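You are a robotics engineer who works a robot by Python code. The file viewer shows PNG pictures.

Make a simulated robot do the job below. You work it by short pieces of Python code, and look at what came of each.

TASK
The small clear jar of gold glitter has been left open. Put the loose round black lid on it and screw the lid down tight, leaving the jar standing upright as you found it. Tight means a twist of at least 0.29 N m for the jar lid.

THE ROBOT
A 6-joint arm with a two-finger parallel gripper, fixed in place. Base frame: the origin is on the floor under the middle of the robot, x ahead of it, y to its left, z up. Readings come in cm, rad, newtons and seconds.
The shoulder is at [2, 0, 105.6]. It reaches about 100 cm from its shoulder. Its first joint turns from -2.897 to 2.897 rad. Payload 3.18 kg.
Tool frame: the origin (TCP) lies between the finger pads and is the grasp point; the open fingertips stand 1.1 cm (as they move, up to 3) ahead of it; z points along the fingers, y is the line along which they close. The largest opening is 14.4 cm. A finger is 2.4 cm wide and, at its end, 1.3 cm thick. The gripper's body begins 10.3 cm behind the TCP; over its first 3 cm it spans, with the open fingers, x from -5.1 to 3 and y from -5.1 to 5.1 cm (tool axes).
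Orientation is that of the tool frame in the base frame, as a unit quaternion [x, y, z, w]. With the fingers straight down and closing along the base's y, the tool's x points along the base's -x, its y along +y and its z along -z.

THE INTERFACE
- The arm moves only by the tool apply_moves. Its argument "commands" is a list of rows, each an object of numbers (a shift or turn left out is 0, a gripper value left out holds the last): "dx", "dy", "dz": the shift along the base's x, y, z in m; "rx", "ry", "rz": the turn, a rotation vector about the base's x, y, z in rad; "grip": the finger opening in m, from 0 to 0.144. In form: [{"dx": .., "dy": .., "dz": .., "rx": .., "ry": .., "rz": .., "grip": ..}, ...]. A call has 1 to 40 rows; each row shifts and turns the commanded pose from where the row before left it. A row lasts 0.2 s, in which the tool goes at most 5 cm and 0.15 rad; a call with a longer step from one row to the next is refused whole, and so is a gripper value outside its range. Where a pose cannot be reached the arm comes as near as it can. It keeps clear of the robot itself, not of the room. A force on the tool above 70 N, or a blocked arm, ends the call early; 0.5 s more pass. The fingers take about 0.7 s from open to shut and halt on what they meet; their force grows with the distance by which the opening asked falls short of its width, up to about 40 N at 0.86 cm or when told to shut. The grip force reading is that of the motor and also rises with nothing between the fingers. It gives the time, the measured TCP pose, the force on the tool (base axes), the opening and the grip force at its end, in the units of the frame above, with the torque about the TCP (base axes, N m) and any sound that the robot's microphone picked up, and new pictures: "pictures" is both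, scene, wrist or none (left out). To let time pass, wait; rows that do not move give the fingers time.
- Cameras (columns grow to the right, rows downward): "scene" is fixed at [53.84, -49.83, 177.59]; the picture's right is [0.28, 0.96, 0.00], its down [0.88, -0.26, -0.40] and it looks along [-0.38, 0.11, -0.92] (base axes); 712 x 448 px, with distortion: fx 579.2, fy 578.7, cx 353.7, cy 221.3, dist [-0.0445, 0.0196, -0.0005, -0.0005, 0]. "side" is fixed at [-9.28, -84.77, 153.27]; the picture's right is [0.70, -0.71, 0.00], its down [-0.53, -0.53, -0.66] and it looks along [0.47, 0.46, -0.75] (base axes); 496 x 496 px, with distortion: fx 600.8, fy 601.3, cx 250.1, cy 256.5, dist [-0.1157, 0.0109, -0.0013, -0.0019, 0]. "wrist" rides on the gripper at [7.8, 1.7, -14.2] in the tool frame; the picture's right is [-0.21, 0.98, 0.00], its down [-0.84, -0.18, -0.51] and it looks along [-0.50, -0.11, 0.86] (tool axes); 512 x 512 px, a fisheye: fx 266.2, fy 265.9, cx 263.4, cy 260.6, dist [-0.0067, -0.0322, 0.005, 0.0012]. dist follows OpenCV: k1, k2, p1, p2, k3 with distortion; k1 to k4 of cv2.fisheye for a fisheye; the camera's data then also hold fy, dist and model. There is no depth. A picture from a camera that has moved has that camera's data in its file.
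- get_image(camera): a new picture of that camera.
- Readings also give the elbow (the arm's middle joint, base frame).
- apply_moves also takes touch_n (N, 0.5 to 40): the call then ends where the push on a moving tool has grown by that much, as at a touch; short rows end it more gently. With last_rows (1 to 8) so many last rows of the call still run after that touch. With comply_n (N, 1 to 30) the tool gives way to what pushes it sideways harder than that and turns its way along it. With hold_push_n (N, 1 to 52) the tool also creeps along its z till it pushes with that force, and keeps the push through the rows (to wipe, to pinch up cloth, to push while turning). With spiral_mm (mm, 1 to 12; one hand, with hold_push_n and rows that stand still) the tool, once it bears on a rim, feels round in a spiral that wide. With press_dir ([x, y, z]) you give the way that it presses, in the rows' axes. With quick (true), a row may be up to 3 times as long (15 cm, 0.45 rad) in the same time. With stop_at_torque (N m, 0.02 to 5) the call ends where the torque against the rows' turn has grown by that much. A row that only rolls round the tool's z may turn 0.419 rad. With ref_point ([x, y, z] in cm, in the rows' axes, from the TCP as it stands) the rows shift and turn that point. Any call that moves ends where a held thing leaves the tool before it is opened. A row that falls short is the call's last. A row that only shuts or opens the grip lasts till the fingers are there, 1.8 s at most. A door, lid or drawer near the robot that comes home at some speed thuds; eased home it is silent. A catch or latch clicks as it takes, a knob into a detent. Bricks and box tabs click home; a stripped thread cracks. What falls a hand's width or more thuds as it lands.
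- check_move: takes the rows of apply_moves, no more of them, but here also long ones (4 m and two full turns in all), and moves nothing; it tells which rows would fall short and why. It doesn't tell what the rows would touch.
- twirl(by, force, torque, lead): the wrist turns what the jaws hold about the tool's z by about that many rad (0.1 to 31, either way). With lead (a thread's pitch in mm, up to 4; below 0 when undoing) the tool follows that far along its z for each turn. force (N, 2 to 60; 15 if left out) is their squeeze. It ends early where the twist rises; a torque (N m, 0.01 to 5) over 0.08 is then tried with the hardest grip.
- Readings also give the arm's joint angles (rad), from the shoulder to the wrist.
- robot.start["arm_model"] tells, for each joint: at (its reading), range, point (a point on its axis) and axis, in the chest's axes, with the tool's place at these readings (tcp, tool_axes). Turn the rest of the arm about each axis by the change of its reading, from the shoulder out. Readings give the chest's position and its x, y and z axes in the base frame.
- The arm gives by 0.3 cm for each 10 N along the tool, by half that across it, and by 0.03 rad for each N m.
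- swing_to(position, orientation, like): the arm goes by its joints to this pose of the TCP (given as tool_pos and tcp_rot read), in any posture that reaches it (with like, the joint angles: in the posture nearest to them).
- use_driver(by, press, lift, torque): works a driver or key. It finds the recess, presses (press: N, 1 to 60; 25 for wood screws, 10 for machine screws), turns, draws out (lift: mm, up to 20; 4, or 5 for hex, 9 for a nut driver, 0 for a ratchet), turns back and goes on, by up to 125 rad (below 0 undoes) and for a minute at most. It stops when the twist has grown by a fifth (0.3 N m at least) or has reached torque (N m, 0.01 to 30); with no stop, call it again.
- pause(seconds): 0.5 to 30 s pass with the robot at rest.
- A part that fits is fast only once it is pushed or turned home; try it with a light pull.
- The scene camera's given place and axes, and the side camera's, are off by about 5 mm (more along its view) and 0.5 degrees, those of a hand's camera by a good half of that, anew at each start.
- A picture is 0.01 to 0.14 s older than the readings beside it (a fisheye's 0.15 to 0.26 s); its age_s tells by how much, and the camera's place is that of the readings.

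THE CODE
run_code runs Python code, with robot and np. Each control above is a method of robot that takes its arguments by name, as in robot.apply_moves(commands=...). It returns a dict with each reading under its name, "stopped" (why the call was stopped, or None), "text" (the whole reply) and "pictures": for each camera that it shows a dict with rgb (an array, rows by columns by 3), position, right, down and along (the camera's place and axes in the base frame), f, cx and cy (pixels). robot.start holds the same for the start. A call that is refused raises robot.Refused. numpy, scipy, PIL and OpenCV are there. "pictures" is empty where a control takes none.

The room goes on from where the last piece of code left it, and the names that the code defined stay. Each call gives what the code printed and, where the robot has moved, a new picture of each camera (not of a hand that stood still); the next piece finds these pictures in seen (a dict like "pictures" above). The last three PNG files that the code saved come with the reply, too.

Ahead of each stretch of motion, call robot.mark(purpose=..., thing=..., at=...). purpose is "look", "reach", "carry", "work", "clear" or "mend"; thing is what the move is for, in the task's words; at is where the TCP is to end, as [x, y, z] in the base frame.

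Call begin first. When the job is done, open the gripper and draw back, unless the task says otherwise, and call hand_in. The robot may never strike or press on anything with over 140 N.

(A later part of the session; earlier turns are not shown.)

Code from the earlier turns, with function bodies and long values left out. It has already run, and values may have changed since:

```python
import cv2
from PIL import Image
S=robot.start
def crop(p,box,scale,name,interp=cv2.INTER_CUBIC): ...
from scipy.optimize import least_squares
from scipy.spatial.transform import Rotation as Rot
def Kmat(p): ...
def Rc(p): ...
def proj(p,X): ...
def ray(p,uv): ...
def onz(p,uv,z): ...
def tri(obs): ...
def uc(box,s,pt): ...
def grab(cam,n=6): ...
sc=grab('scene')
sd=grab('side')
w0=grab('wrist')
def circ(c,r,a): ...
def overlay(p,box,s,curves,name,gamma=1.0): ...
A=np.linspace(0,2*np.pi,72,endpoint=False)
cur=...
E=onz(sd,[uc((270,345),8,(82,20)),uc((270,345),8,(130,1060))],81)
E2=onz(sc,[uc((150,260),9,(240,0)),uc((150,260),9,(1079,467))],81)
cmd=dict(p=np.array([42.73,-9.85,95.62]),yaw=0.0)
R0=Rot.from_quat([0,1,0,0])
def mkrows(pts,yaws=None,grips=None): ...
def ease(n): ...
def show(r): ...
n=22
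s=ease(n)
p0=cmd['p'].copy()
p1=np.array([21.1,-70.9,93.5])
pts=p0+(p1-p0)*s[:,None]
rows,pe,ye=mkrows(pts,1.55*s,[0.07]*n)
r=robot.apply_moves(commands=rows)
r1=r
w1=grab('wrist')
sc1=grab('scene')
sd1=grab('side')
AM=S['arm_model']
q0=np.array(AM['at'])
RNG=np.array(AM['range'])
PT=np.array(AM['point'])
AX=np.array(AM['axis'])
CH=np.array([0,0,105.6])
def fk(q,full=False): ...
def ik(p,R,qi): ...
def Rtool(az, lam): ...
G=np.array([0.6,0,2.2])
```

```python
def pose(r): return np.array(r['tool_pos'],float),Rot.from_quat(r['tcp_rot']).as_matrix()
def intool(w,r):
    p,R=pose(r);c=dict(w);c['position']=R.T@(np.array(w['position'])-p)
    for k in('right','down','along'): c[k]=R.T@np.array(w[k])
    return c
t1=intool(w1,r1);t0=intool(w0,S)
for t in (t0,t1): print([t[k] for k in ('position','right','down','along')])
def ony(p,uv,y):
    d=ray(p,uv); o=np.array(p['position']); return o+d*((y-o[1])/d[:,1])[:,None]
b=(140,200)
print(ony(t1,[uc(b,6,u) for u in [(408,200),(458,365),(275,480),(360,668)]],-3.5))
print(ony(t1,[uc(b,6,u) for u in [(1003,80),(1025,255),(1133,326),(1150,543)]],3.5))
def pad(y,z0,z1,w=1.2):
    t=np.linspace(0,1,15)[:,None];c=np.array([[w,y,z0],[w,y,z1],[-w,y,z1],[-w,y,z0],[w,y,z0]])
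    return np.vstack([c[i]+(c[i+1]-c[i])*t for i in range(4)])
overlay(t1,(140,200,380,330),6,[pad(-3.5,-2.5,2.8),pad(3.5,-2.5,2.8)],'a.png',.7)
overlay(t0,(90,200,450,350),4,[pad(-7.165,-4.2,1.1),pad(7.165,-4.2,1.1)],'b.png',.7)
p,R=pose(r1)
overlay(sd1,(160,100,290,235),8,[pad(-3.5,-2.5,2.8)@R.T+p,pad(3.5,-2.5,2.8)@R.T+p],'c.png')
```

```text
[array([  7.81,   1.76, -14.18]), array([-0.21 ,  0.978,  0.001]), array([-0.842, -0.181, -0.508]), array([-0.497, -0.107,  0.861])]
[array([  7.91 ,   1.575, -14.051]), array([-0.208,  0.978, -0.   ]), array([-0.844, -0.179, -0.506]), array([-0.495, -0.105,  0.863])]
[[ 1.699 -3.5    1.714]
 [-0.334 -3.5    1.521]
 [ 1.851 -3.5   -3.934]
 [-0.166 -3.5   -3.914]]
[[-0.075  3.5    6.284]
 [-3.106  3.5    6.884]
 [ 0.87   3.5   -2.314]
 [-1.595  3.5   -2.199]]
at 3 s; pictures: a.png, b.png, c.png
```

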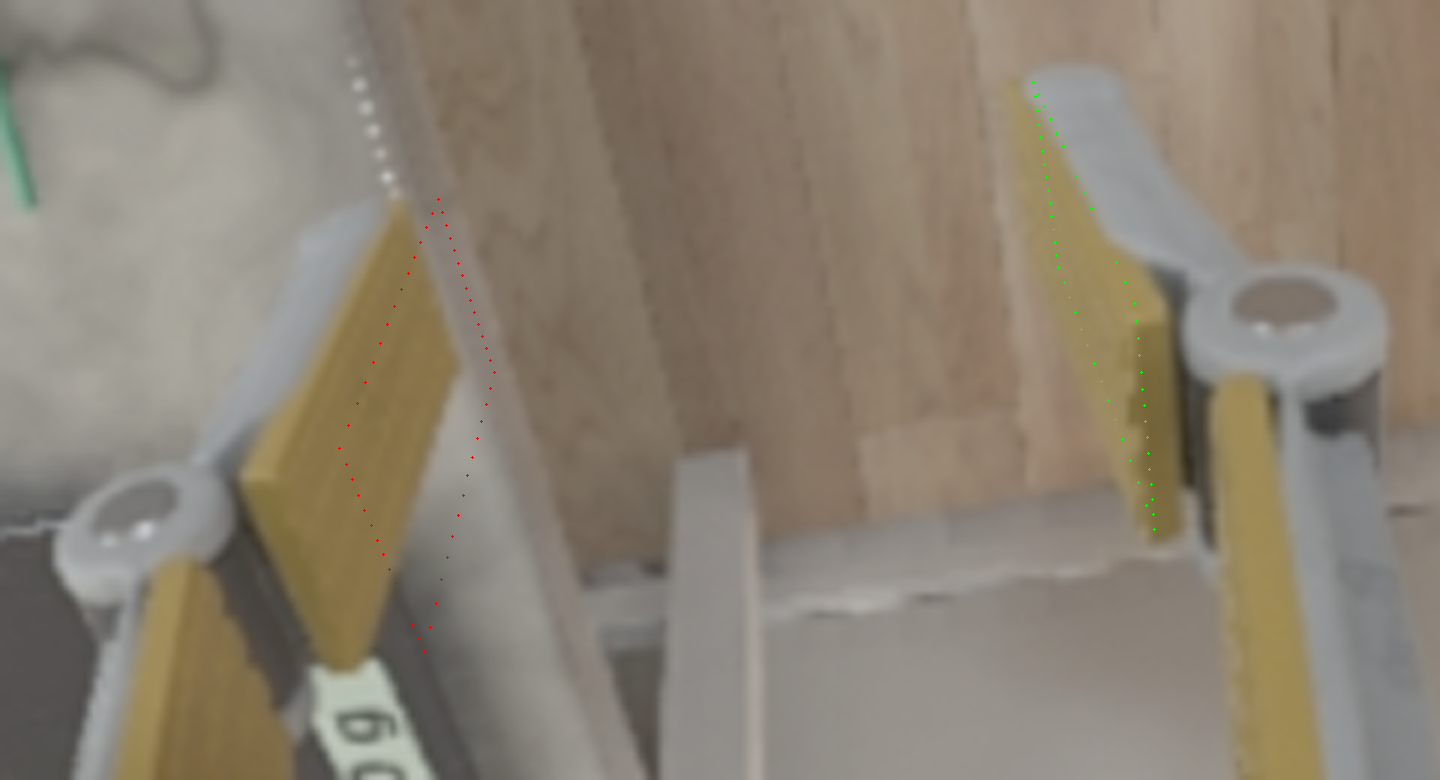

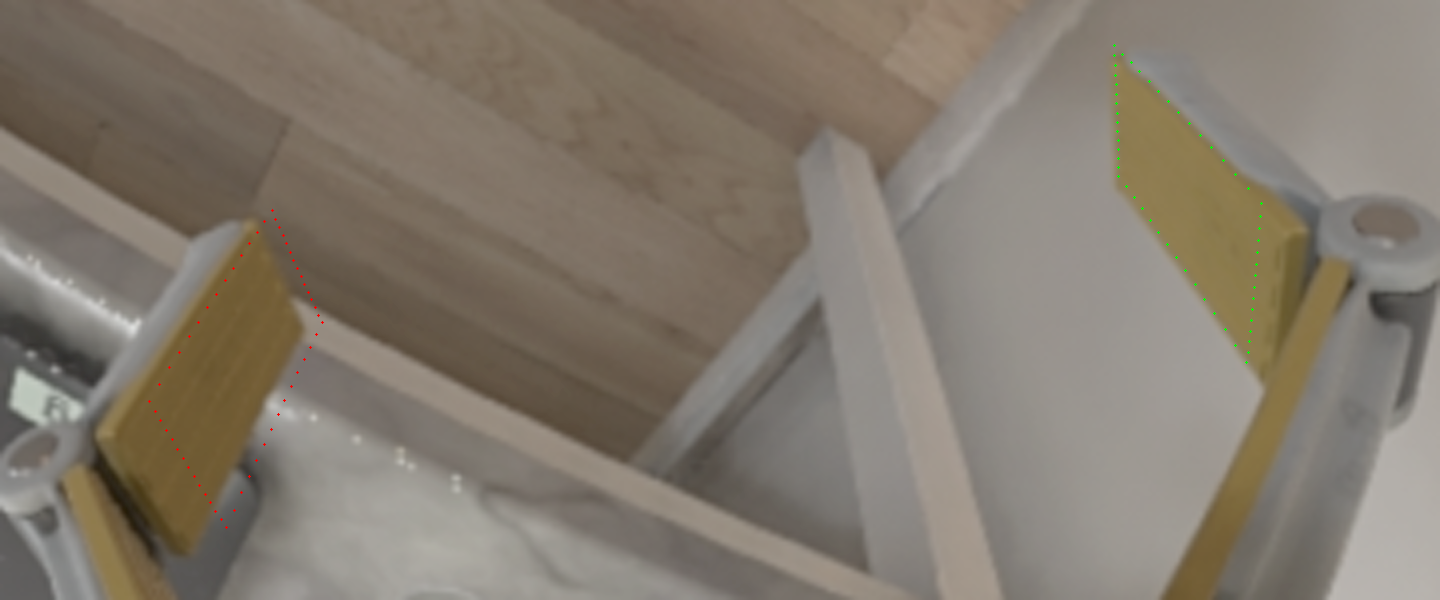

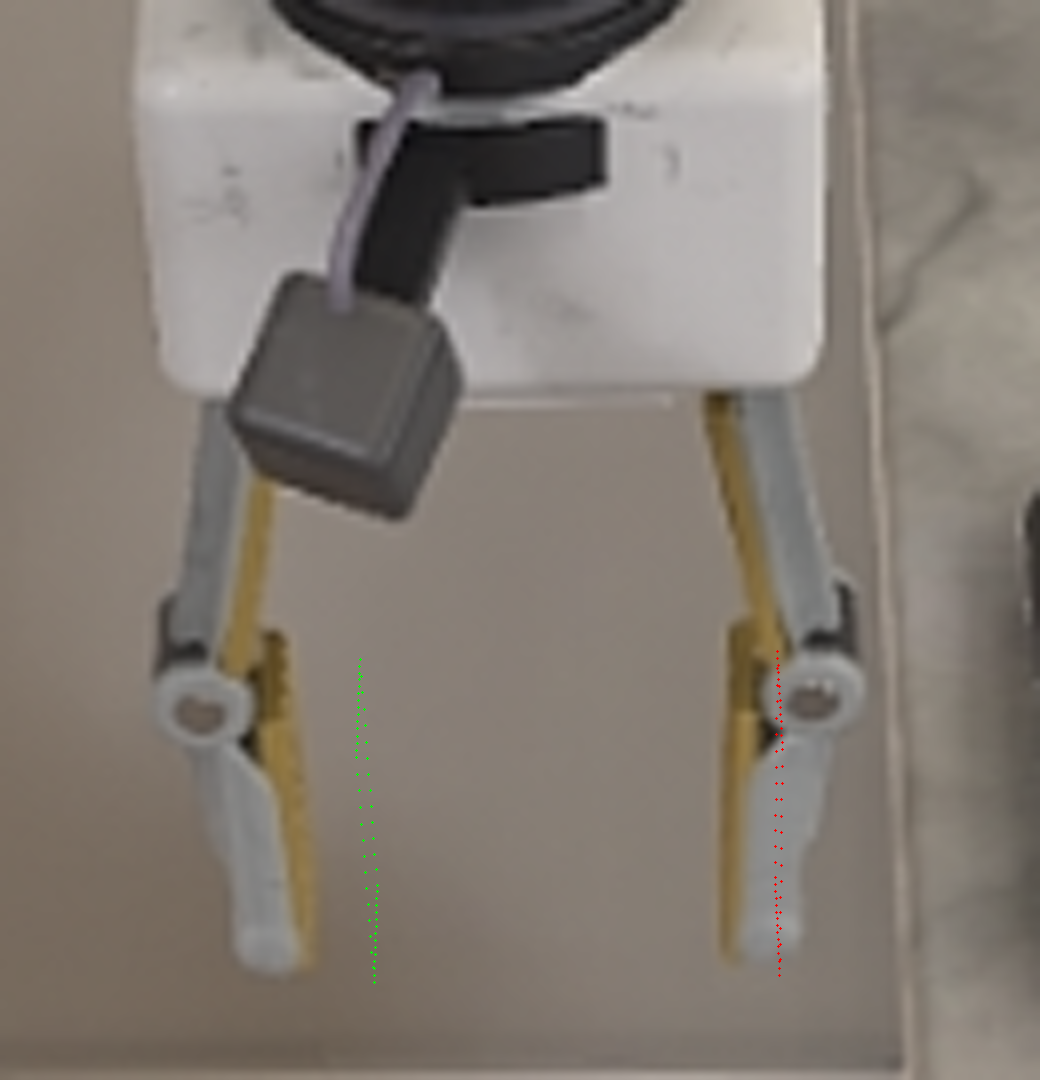

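```python
g=robot.get_image(camera='wrist');print({k:v for k,v in g.items() if k!='pictures'});print({k:v for k,v in g['pictures']['wrist'].items() if k!='rgb'})
LAM=np.radians(45)
CORN=np.array([1.2,0,2.9])
Rg=Rtool(0,LAM);pg=np.array([21.1,-70.9,81.1])-Rg@CORN
qg,e=ik(pg,Rg,[1.55,0.95,0,1.3,-2.2,-1.1,1.08]);print(pg,qg,e)
pp=pg+np.array([-6,0,9.5])
qp,e=ik(pp,Rg,qg);print(pp,qp,e)
qa=np.array(r1['joint angles'])
for t in np.linspace(0,1,11):
    a,b,c=fk(qa+(qp-qa)*t,True);print(round(t,1),a,b[:,2],'cam',a+b@np.array([7.8,1.7,-14.2]))
```

```text
{'stopped': None, 'text': 'taken', 'taken': ''}
{'position': array([ 24.68, -45.79, 111.02]), 'right': array([-0.56 ,  0.829,  0.001]), 'down': array([0.712, 0.481, 0.511]), 'along': array([ 0.423,  0.287, -0.859]), 'f': 266.2, 'cx': 263.4, 'cy': 260.6, 'fy': 265.9, 'dist': array([-0.007, -0.032,  0.005,  0.001]), 'model': 'fisheye', 'age_s': 0.167}
[ 19.898 -70.9    83.999] [ 1.584  1.274  0.     0.729 -2.311 -1.278  1.247] 5.416812121954854e-14
[ 13.898 -70.9    93.499] [ 1.668  1.172  0.     0.661 -2.354 -1.453  1.317] 3.7218108246208453e-14
0.0 [ 31.325 -41.273  97.04 ] [ 0.005  0.    -1.   ] cam [ 24.626 -45.72  111.207]
0.1 [ 30.125 -54.295  97.901] [ 0.017 -0.322 -0.946] cam [ 22.423 -52.437 112.134]
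0.2 [ 29.3   -65.628 100.896] [ 0.064 -0.587 -0.807] cam [ 20.536 -58.663 112.73 ]
0.3 [ 29.112 -74.439 104.898] [ 0.155 -0.766 -0.624] cam [ 19.018 -64.502 112.945]
0.4 [ 29.527 -80.352 108.608] [ 0.289 -0.846 -0.447] cam [ 17.884 -69.738 112.751]
0.5 [ 30.176 -83.425 110.86 ] [ 0.449 -0.834 -0.321] cam [ 16.996 -73.915 111.96 ]
0.6 [ 30.401 -84.028 110.891] [ 0.609 -0.745 -0.273] cam [ 15.943 -76.548 110.265]
0.7 [ 29.413 -82.664 108.516] [ 0.737 -0.6   -0.312] cam [ 14.056 -77.324 107.506]
0.8 [ 26.509 -79.81  104.163] [ 0.804 -0.419 -0.422] cam [ 10.627 -76.19  103.961]
0.9 [ 21.302 -75.817  98.759] [ 0.794 -0.216 -0.569] cam [  5.289 -73.344 100.438]
1.0 [ 13.898 -70.9    93.499] [ 0.707  0.    -0.707] cam [ -1.658 -69.2    98.025]
at 3 s; pictures: none, as the robot has not moved
```

```python
def rows_from(poses,p,R,grips=None):
    rows=[]
    for i,(a,b) in enumerate(poses):
        d=(a-p)/100;rv=Rot.from_matrix(b@R.T).as_rotvec()
        r=dict(dx=float(d[0]),dy=float(d[1]),dz=float(d[2]),rx=float(rv[0]),ry=float(rv[1]),rz=float(rv[2]))
        if grips is not None and grips[i] is not None: r['grip']=float(grips[i])
        rows.append(r);p,R=a,b
    return rows
def steps(rows): return max(np.linalg.norm([r.get(k,0) for k in('dx','dy','dz')]) for r in rows),max(np.linalg.norm([r.get(k,0) for k in('rx','ry','rz')]) for r in rows)
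pa,Ra=pose(r1)
pp=np.array([14.9,-69.9,92.5]);qp,e=ik(pp,Rg,qg)
n=22;poses=[];q=qa.copy()
for t in ease(n):
    tgt=pa+(pp-pa)*t;tgt[2]=pa[2]+(pp[2]-pa[2])*t**3
    q[5]=qa[5]+(qp[5]-qa[5])*t
    u=np.clip((t-0.35)/0.65,0,1);u=u*u*(3-2*u)
    q[4]=-0.5*min(t/0.35,1)*(2-min(t/0.35,1))+(qp[4]+0.5)*u
    tot=(qa[4]+qa[6])+(qp[4]+qp[6]-qa[4]-qa[6])*t
    q[6]=tot-q[4]
    def f(x):
        qq=q.copy();qq[[0,1,3]]=x;return fk(qq)[0]-tgt
    q[[0,1,3]]=least_squares(f,q[[0,1,3]]).x
    a,b=fk(q);poses.append((a,Rot.from_matrix(b).as_matrix()));print(q,a,b[:,2],a+b@np.array([7.8,1.7,-14.2]))
rows=rows_from(poses,pa,Ra,[0.058]*n);print(steps(rows))
c=robot.check_move(commands=rows);print(c)
```

```text
[ 0.947  0.444  0.     1.727 -0.017  0.958 -1.737] [ 31.271 -41.303  97.02 ] [-0.004 -0.018 -1.   ] [ 24.676 -45.454 111.326]
[ 0.938  0.432  0.     1.75  -0.064  0.917 -1.678] [ 30.986 -41.8    97.02 ] [-0.015 -0.065 -0.998] [ 24.461 -45.126 111.571]
[ 0.928  0.413  0.     1.788 -0.134  0.852 -1.589] [ 30.535 -42.589  97.019] [-0.025 -0.134 -0.991] [ 24.02  -44.672 111.804]
[ 0.924  0.391  0.     1.838 -0.218  0.766 -1.481] [ 29.935 -43.637  97.017] [-0.026 -0.215 -0.976] [ 23.259 -44.218 111.865]
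[ 0.932  0.368  0.     1.895 -0.305  0.662 -1.363] [ 29.205 -44.913  97.01 ] [-0.009 -0.297 -0.955] [ 22.11  -43.909 111.639]
[ 0.957  0.348  0.     1.954 -0.386  0.541 -1.248] [ 28.363 -46.383  96.992] [ 0.025 -0.373 -0.928] [ 20.571 -43.865 111.075]
[ 0.999  0.333  0.     2.01  -0.45   0.407 -1.145] [ 27.429 -48.014  96.958] [ 0.076 -0.437 -0.896] [ 18.725 -44.136 110.171]
[ 1.056  0.328  0.     2.058 -0.49   0.263 -1.063] [ 26.42  -49.776  96.897] [ 0.138 -0.492 -0.86 ] [ 16.713 -44.696 108.953]
[ 1.121  0.334  0.     2.097 -0.503  0.11  -1.006] [ 25.356 -51.635  96.8  ] [ 0.202 -0.541 -0.816] [ 14.699 -45.455 107.458]
[ 1.189  0.353  0.     2.128 -0.581 -0.047 -0.883] [ 24.255 -53.559  96.656] [ 0.264 -0.588 -0.764] [ 12.804 -46.35  105.727]
[ 1.27   0.386  0.     2.139 -0.749 -0.208 -0.668] [ 23.135 -55.515  96.455] [ 0.338 -0.617 -0.711] [ 10.902 -47.603 103.744]
[ 1.367  0.437  0.     2.113 -0.983 -0.368 -0.388] [ 22.015 -57.471  96.192] [ 0.432 -0.611 -0.663] [  8.98  -49.351 101.624]
[ 1.467  0.507  0.     2.035 -1.251 -0.526 -0.073] [ 20.914 -59.395  95.863] [ 0.538 -0.565 -0.625] [  7.126 -51.591  99.655]
[ 1.552  0.593  0.     1.902 -1.525 -0.678  0.244] [ 19.85  -61.254  95.473] [ 0.636 -0.48  -0.604] [  5.404 -54.229  98.185]
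[ 1.606  0.686  0.     1.723 -1.777 -0.823  0.538] [ 18.841 -63.016  95.03 ] [ 0.705 -0.368 -0.606] [  3.857 -57.095  97.433]
[ 1.633  0.779  0.     1.522 -1.988 -0.957  0.788] [ 17.907 -64.647  94.551] [ 0.733 -0.254 -0.631] [  2.569 -59.917  97.336]
[ 1.64   0.865  0.     1.325 -2.147 -1.077  0.981] [ 17.065 -66.117  94.059] [ 0.729 -0.158 -0.666] [  1.59  -62.426  97.56 ]
[ 1.642  0.945  0.     1.149 -2.252 -1.182  1.117] [ 16.335 -67.393  93.582] [ 0.714 -0.089 -0.694] [  0.856 -64.483  97.739]
[ 1.645  1.016  0.     1.001 -2.311 -1.268  1.2  ] [ 15.735 -68.441  93.153] [ 0.704 -0.044 -0.709] [  0.268 -66.077  97.686]
[ 1.649  1.074  0.     0.887 -2.336 -1.332  1.244] [ 15.284 -69.23   92.809] [ 0.702 -0.017 -0.712] [ -0.208 -67.233  97.433]
[ 1.653  1.113  0.     0.814 -2.342 -1.373  1.262] [ 14.999 -69.727  92.581] [ 0.705 -0.004 -0.709] [ -0.536 -67.951  97.149]
[ 1.655  1.127  0.     0.788 -2.343 -1.387  1.267] [ 14.9 -69.9  92.5] [ 0.707  0.    -0.707] [ -0.656 -68.2    97.025]
(np.float64(0.022693755447237035), np.float64(0.18015917732952183))
{'stopped': None, 'text': "would fall short: row 10 (row 10: the arm can't take that pose from this posture; short by 0.9 cm and 0.052 rad; another posture of the arm reaches the last pose)", 'would fall short': "row 10 (row 10: the arm can't take that pose from this posture; short by 0.9 cm and 0.052 rad; another posture of the arm reaches the last pose)", 'pictures': {}}
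at 3 s; pictures: scene, wrist, side
```

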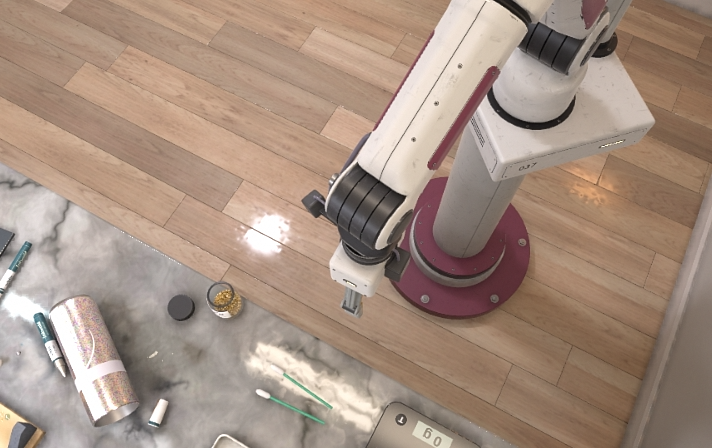

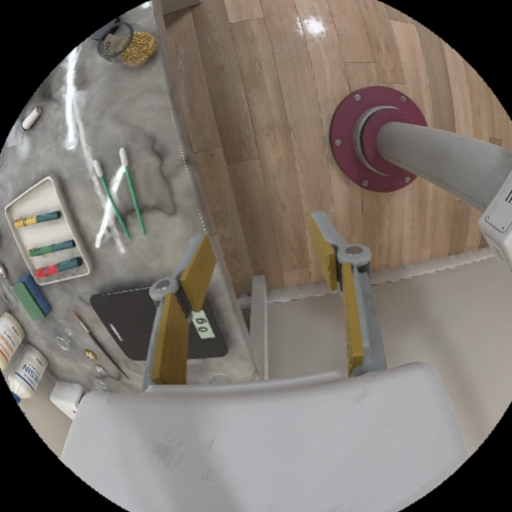

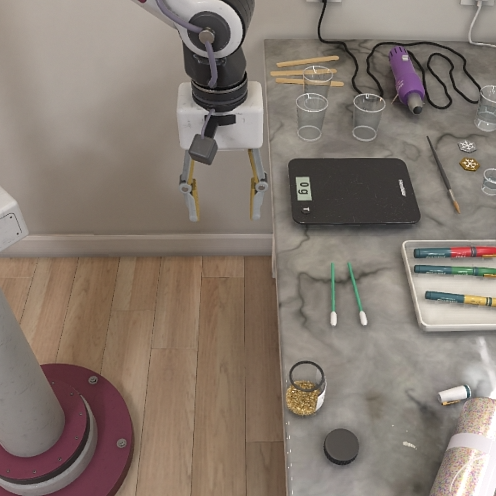

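```python
from scipy.interpolate import PchipInterpolator as Pc
def plan(j5c,mx=0.14,n=None):
    f5=Pc([0,0.3,0.5,0.75,1],[qa[4],j5c,j5c-0.1,-1.6,qp[4]])
    def at(t,q):
        q=q.copy();tgt=pa+(pp-pa)*t;tgt[2]=pa[2]+(pp[2]-pa[2])*t**3
        q[5]=qa[5]+(qp[5]-qa[5])*t;q[4]=f5(t)
        q[6]=(qa[4]+qa[6])+(qp[4]+qp[6]-qa[4]-qa[6])*t-q[4]+0.9*np.sin(np.pi*t)
        def f(x):
            qq=q.copy();qq[[0,1,3]]=x;return fk(qq)[0]-tgt
        q[[0,1,3]]=least_squares(f,q[[0,1,3]],method='lm').x;return q
    T=np.linspace(0,1,41);Q=[];q=qa
    for t in T: q=at(t,q);Q.append(q)
    Rs=[fk(q)[1] for q in Q];L=np.r_[0,np.cumsum([Rot.from_matrix(b@a.T).magnitude() for a,b in zip(Rs,Rs[1:])])]
    v=np.minimum(1,np.minimum(np.arange(1,n+1),np.arange(n,0,-1))/3.5);s=np.cumsum(v)/v.sum()
    ts=np.interp(s*L[-1],L,T);out=[];q=qa;qs=[]
    for t in ts:
        q=at(t,q);a,b=fk(q);out.append((a,Rot.from_matrix(b).as_matrix()));qs.append(q)
    return out,np.array(qs),L[-1]
res={}
for j5c in (0,-0.5):
    for n in (18,19,20,21,23):
        ps,qs,L=plan(j5c,n=n);rows=rows_from(ps,pa,Ra,[0.058]*n);res[j5c,n]=(ps,qs,rows)
        print(j5c,n,round(L,2),np.round(steps(rows),3),np.abs(qs[:,5]).min().round(3),robot.check_move(commands=rows)['text'])
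```

```text
0 18 3.08 [0.033 0.2  ] 0.029 would fall short: row 9 (row 9: the arm can't take that pose from this posture; short by 0.6 cm and 0.052 rad; another posture of the arm reaches the last pose)
0 19 3.08 [0.032 0.188] 0.062 would fall short: row 10 (row 10: the arm can't take that pose from this posture; short by 2.0 cm and 0.122 rad; another posture of the arm reaches the last pose)
0 20 3.08 [0.029 0.177] 0.029 would fall short: row 10, 11 (row 10: the arm can't take that pose from this posture; short by 0.5 cm and 0.035 rad; another posture of the arm reaches the last pose)
0 21 3.08 [0.029 0.168] 0.053 would fall short: row 11 (row 11: the arm can't take that pose from this posture; short by 1.1 cm and 0.087 rad; another posture of the arm reaches the last pose)
0 23 3.08 [0.026 0.151] 0.045 would fall short: row 12 (row 12: the arm can't take that pose from this posture; short by 1.8 cm and 0.122 rad; another posture of the arm reaches the last pose)
-0.5 18 3.07 [0.032 0.199] 0.046 every row is in reach
-0.5 19 3.07 [0.029 0.187] 0.036 would fall short: row 10 (row 10: the arm can't take that pose from this posture; short by 0.4 cm and 0.035 rad; another posture of the arm reaches the last pose)
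-0.5 20 3.07 [0.028 0.176] 0.046 would fall short: row 11 (row 11: the arm can't take that pose from this posture; short by 1.6 cm and 0.122 rad; another posture of the arm reaches the last pose)
-0.5 21 3.07 [0.027 0.167] 0.027 every row is in reach
-0.5 23 3.07 [0.024 0.151] 0.02 every row is in reach
at 3 s; pictures: scene, wrist, side
```

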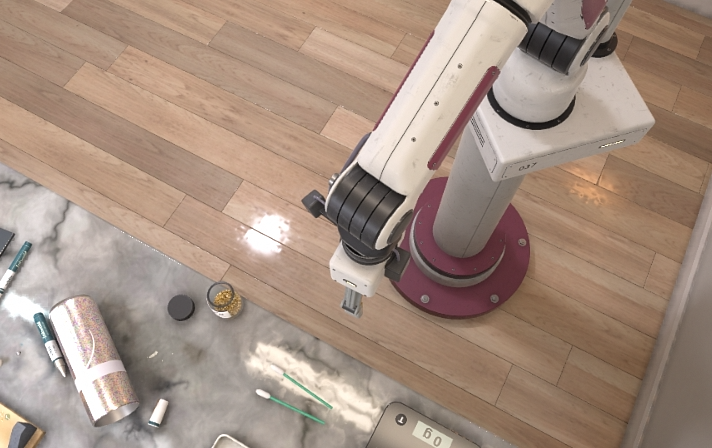

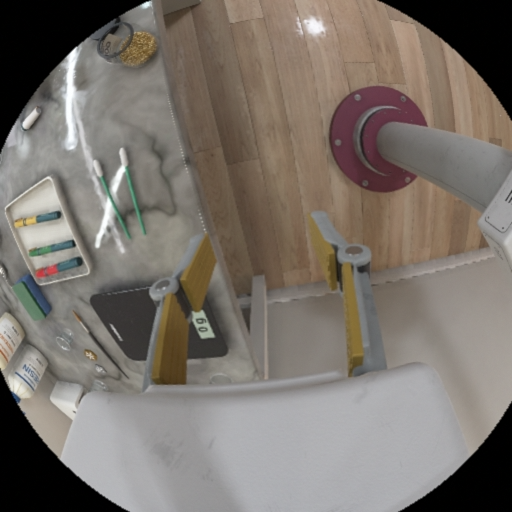

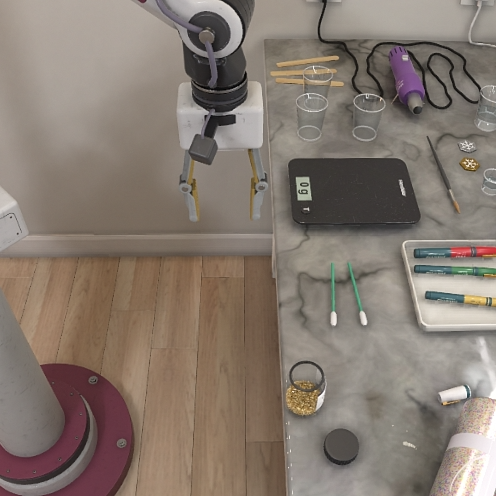

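```python
def plan(j5c,amp,n):
    f5=Pc([0,0.3,0.5,0.75,1],[qa[4],j5c,j5c-0.1,min(-1.6,j5c-0.6),qp[4]])
    def at(t,q):
        q=q.copy();tgt=pa+(pp-pa)*t;tgt[2]=pa[2]+(pp[2]-pa[2])*t**3
        q[5]=qa[5]+(qp[5]-qa[5])*t;q[4]=f5(t)
        q[6]=(qa[4]+qa[6])+(qp[4]+qp[6]-qa[4]-qa[6])*t-q[4]+amp*np.sin(np.pi*t)
        def f(x):
            qq=q.copy();qq[[0,1,3]]=x;return fk(qq)[0]-tgt
        q[[0,1,3]]=least_squares(f,q[[0,1,3]],method='lm').x;return q
    T=np.linspace(0,1,31);Q=[];q=qa
    for t in T: q=at(t,q);Q.append(q)
    Rs=[fk(q)[1] for q in Q];L=np.r_[0,np.cumsum([Rot.from_matrix(b@a.T).magnitude() for a,b in zip(Rs,Rs[1:])])]
    if n is None: return L[-1]
    v=np.minimum(1,np.minimum(np.arange(1,n+1),np.arange(n,0,-1))/3.5);s=np.cumsum(v)/v.sum()
    ts=np.interp(s*L[-1],L,T);out=[];q=qa;qs=[]
    for t in ts:
        q=at(t,q);a,b=fk(q);out.append((a,Rot.from_matrix(b).as_matrix()));qs.append(q)
    return out,np.array(qs),L[-1]
for j5c in (-0.5,-1.0,-1.5):
    print(j5c,[round(plan(j5c,a,None),2) for a in (-0.6,-0.3,0,0.3)])
later=[(pg,Rg)]
for ph in (72,95,75,55,35,20,8,-4,-16,-30,-50,-70,-95):
    R=Rtool(np.radians(-71.7+ph),LAM);later.append((np.array([22.8,-63.04,87.3])-R@CORN,R))
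for j5c in (-0.5,-1.0,-1.5):
    for n in (22,24):
        ps,qs,L=plan(j5c,-0.3,n);rows=rows_from(ps,pa,Ra,[0.058]*n);res[j5c,n]=(ps,qs,rows)
        print(j5c,n,round(L,2),np.round(steps(rows),3),robot.check_move(commands=rows_from(ps+later,pa,Ra))['text'])
```

```text
-0.5 [np.float64(2.51), np.float64(2.34), np.float64(2.33), np.float64(2.46)]
-1.0 [np.float64(2.66), np.float64(2.51), np.float64(2.5), np.float64(2.61)]
-1.5 [np.float64(2.57), np.float64(2.41), np.float64(2.37), np.float64(2.52)]
-0.5 22 2.34 [0.024 0.121] would fall short: row 8, 9, 10, 11 (row 8: the arm can't take that pose from this posture; short by 1.0 cm and 0.052 rad; another posture of the arm reaches the last pose)
-0.5 24 2.34 [0.022 0.11 ] would fall short: row 9, 10, 11 (row 9: the arm can't take that pose from this posture; short by 1.6 cm and 0.087 rad; another posture of the arm reaches the last pose)
-1.0 22 2.51 [0.024 0.13 ] would fall short: row 9, 10, 11, 12, 13 (row 9: the arm can't take that pose from this posture; short by 0.7 cm and 0.035 rad; another posture of the arm reaches the last pose)
-1.0 24 2.51 [0.022 0.118] would fall short: row 10, 11, 12, 13, 14, 15, 16, 17, 18, 19, 20, 21 (row 10: the arm can't take that pose from this posture; short by 0.8 cm and 0.052 rad; another posture of the arm reaches the last pose)
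-1.5 22 2.41 [0.022 0.126] would fall short: row 11, 12, 13, 14, 15 (row 11: the arm can't take that pose from this posture; short by 0.4 cm and 0.017 rad; another posture of the arm reaches the last pose)
-1.5 24 2.41 [0.02  0.116] would fall short: row 12, 13, 14, 15, 16, 17, 18 (row 12: the arm can't take that pose from this posture; short by 0.3 cm and 0.017 rad; another posture of the arm reaches the last pose)
at 3 s; pictures: scene, wrist, side
```

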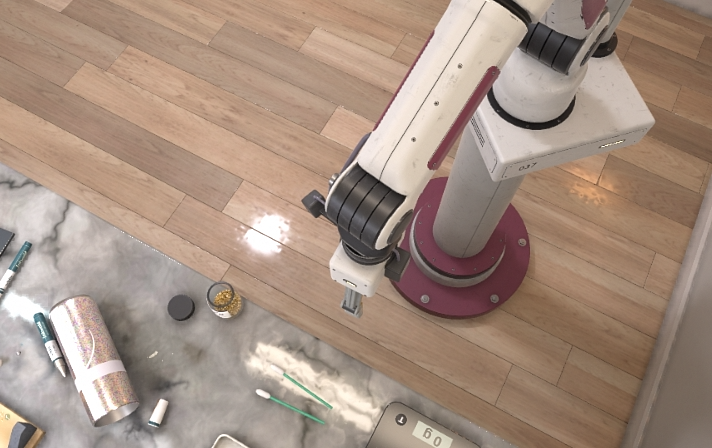

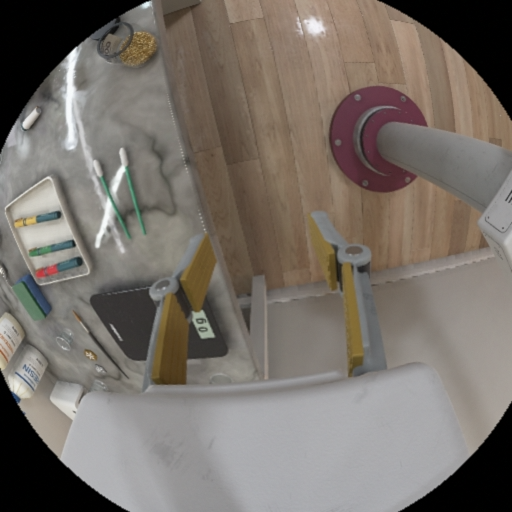

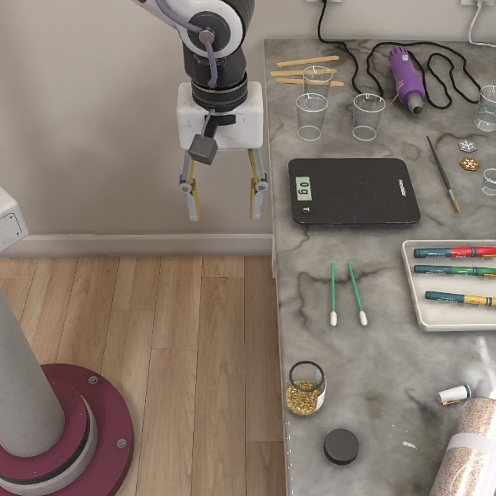

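```python
Rm=Rtool(np.radians(-40),LAM);pm=np.array([18.5,-60.5,95.5])
qm,e=ik(pm,Rm,[1.45,0.6,0,1.85,-1.5,-0.5,0.9]);print(qm,e)
path=np.array([fk(qa+(qm-qa)*t)[0] for t in np.linspace(0,1,9)]);print(path)
assert path[:,2].min()>94 and qm[5]<-0.25
robot.mark(purpose='reach',thing='black lid',at=[19.9,-70.9,84.0])
r=robot.swing_to(position=pm.tolist(),orientation=Rot.from_matrix(Rm).as_quat().tolist(),like=qm.tolist());show(r);r2=r
w2=grab('wrist');sc2=grab('scene');sd2=grab('side')
crop(w2,(100,80,400,330),4,'a.png');
```

```text
[ 1.527  0.543  0.     1.888 -1.759 -0.56   1.135] 3.3472702360969744e-14
[[ 31.325 -41.273  97.04 ]
 [ 27.01  -49.076  96.514]
 [ 23.495 -55.769  97.05 ]
 [ 21.046 -61.035  98.045]
 [ 19.677 -64.647  98.915]
 [ 19.164 -66.446  99.206]
 [ 19.115 -66.343  98.679]
 [ 19.048 -64.331  97.356]
 [ 18.5   -60.5    95.5  ]]
time: 8.5
tool_pos: [18.41, -60.37, 95.54]
tcp_rot: [0.318, 0.867, -0.133, 0.36]
wrist_force: [0.3, 1.0, -0.1]
torque: [0.01, 0.01, 0.0]
grip_width: 7.0
grip_force: 0.0
joint angles: [1.527, 0.541, 0.0, 1.894, -1.747, -0.557, 1.124]
elbow: [3.32, -23.31, 137.3]
chest position: [-0.02, -0.02, 105.67]
chest axes: [[1.0, 0.0, 0.0], [0.0, 1.0, 0.0], [0.0, 0.0, 1.0]]
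at 8 s; pictures: scene, wrist, side, a.png
```

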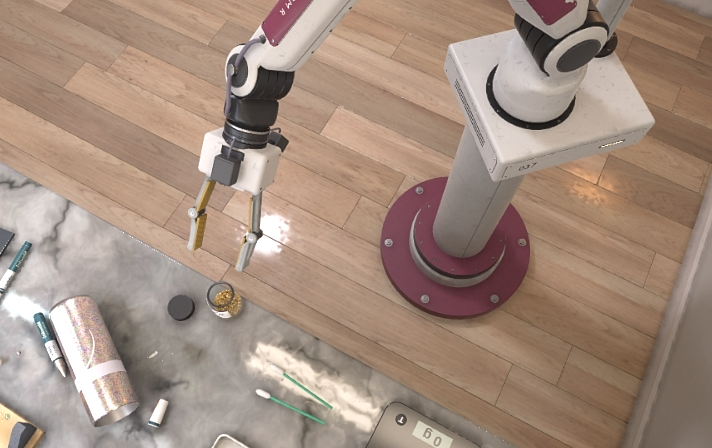

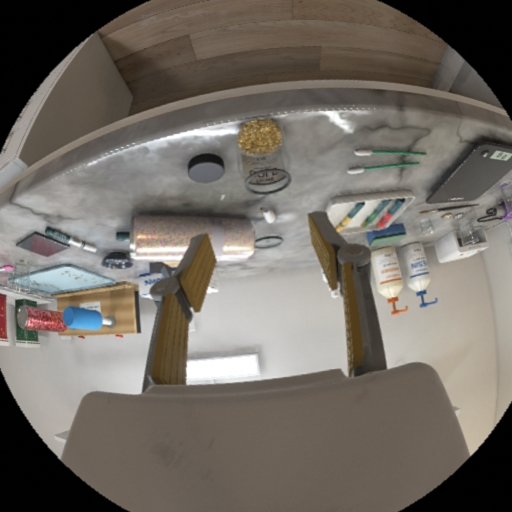

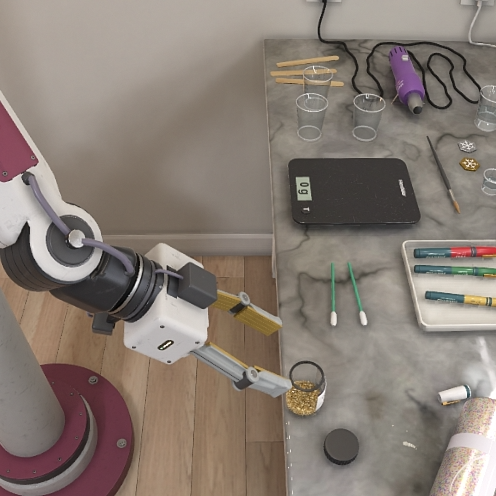

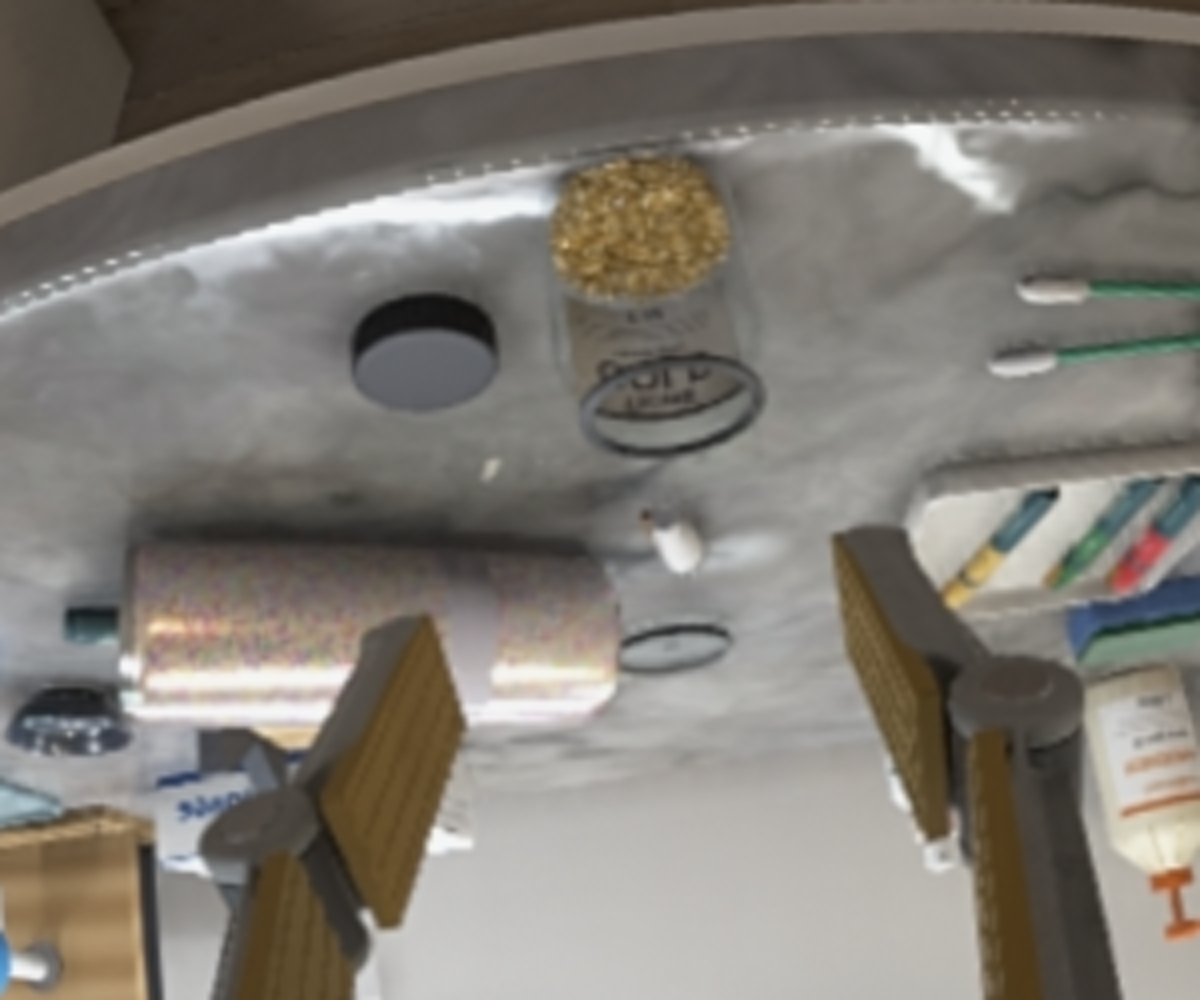

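```python
cmd=dict(p=pm.copy(),R=Rm.copy())
cur=[circ((21.11,-70.9,82.16),2.17,A),circ((21.11,-70.9,80.9),2.17,A),circ((22.8,-63.04,87.47),2.2,A),circ((22.8,-63.04,80.9),2.6,A)]
overlay(w2,(175,105,305,205),10,cur,'a.png',.7)
overlay(sd2,(190,270,340,420),7,[],'b.png');overlay(sc2,(160,190,290,325),8,[],'c.png')
print([intool(w2,r2)[k] for k in ('position','right','down','along')])
```

```text
[array([  7.821,   1.51 , -14.112]), array([-0.209,  0.978, -0.002]), array([-0.843, -0.181, -0.506]), array([-0.495, -0.104,  0.862])]
at 8 s; pictures: a.png, b.png, c.png
```

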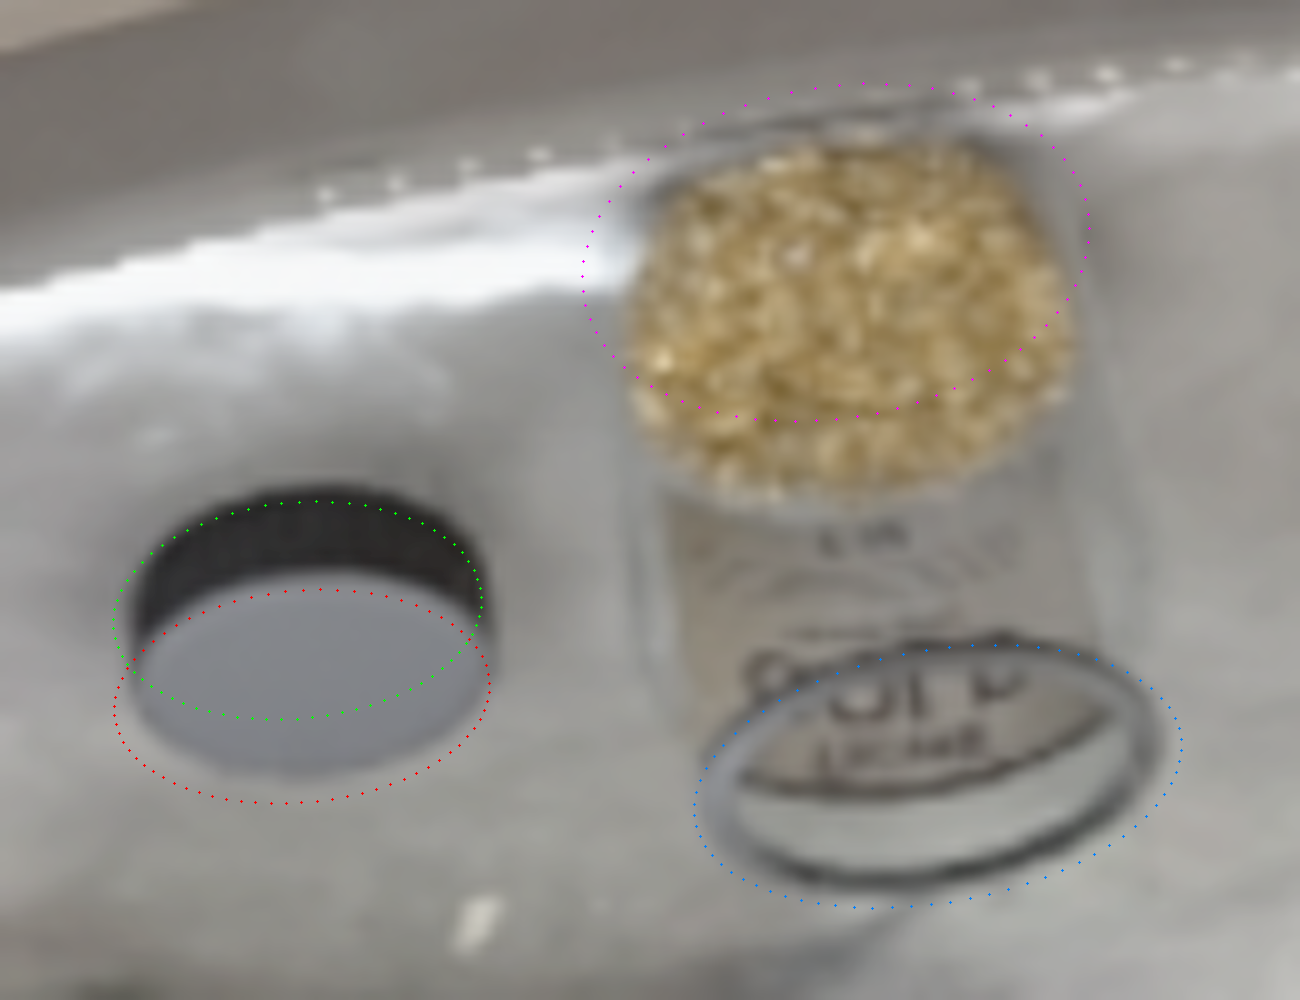

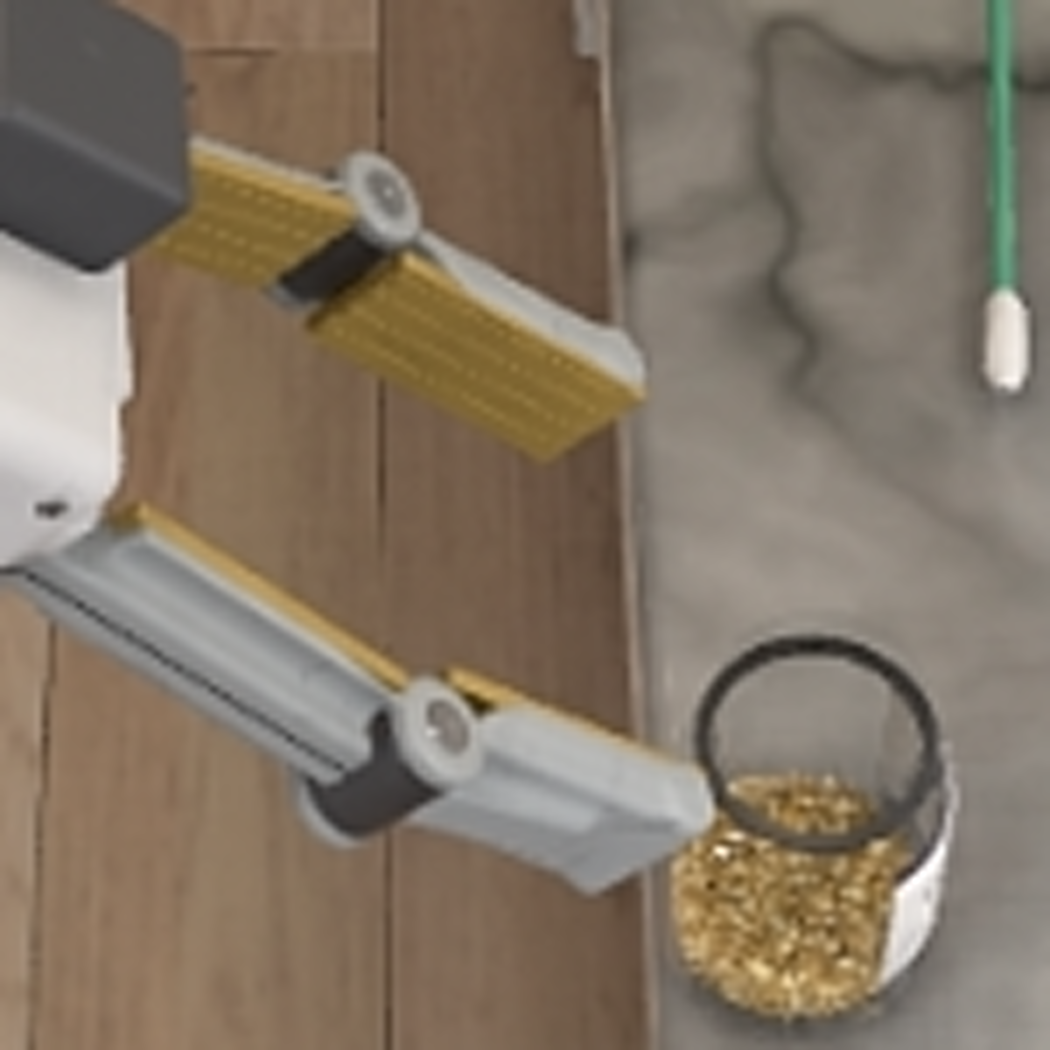

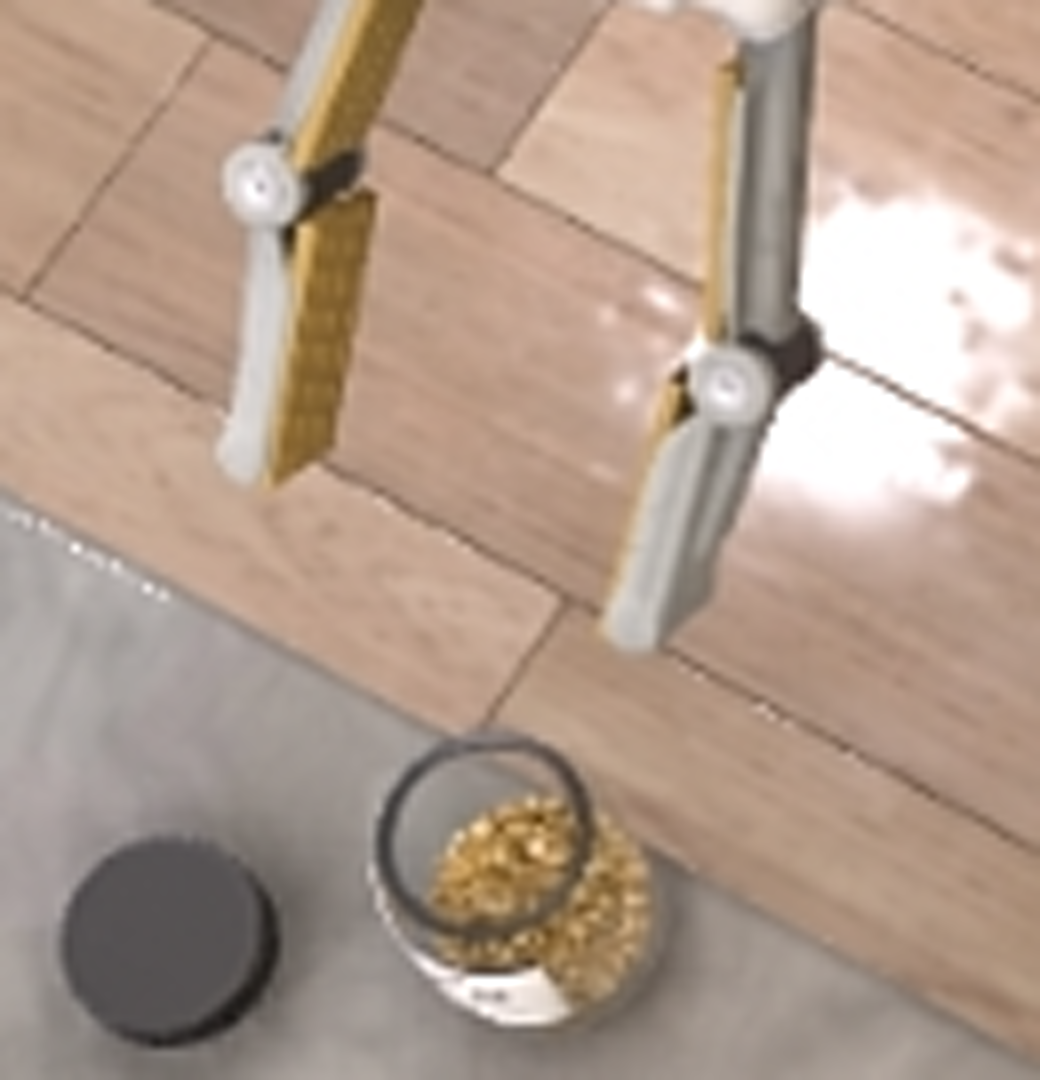

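```python
def tile(items,name,half=14,s=10,cols=5):
    ims=[]
    for p,uv in items:
        im=cv2.getRectSubPix(p['rgb'],(2*half+1,2*half+1),(float(round(uv[0])),float(round(uv[1]))))
        im=cv2.resize(im,None,fx=s,fy=s,interpolation=cv2.INTER_CUBIC)
        c=((np.array(uv)-np.round(uv)+half+.5)*s-.5).round().astype(int);cv2.circle(im,(int(c[0]),int(c[1])),2,(255,0,0),-1);ims.append(im)
    while len(ims)%cols: ims.append(np.zeros_like(ims[0]))
    Image.fromarray(np.vstack([np.hstack(ims[i:i+cols]) for i in range(0,len(ims),cols)])).save(name)
LM={'j1':tri([(sc,(270,397.3)),(sd,(361.8,311.5))])[0],'j2':tri([(sc,(283.5,374)),(sd,(333.2,311.5))])[0],'e1':np.array([46.103,-52.282,81.295]),'e2':np.array([44.026,-50.693,81.471])}
views=dict(sc=sc,sd=sd,w0=w0,w1=w1,w2=w2)
guess={(k,v):proj(views[v],X)[0] for k,X in LM.items() for v in views}
tile([(views[v],uv) for (k,v),uv in guess.items()],'a.png',half=10,s=12)
B={'b1':{'sc':(388,242.5),'sd':(121,443),'w0':(208.5,36.5),'w1':(334.5,133.5)},'b2':{'sc':(424.5,299),'sd':(93,380),'w0':(232,77),'w1':(338.5,164.5)},'b3':{'sc':(495,298),'w0':(289,80.5),'w1':(365,183.5)},'b4':{'sc':(523,241),'w0':(320.5,44)},'b5':{'sc':(419,190),'w1':(355,104.5)}}
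tile([(views[v],uv) for k in B for v,uv in B[k].items()],'b.png',half=10,s=12)
```

```text
at 8 s; pictures: a.png, b.png
```

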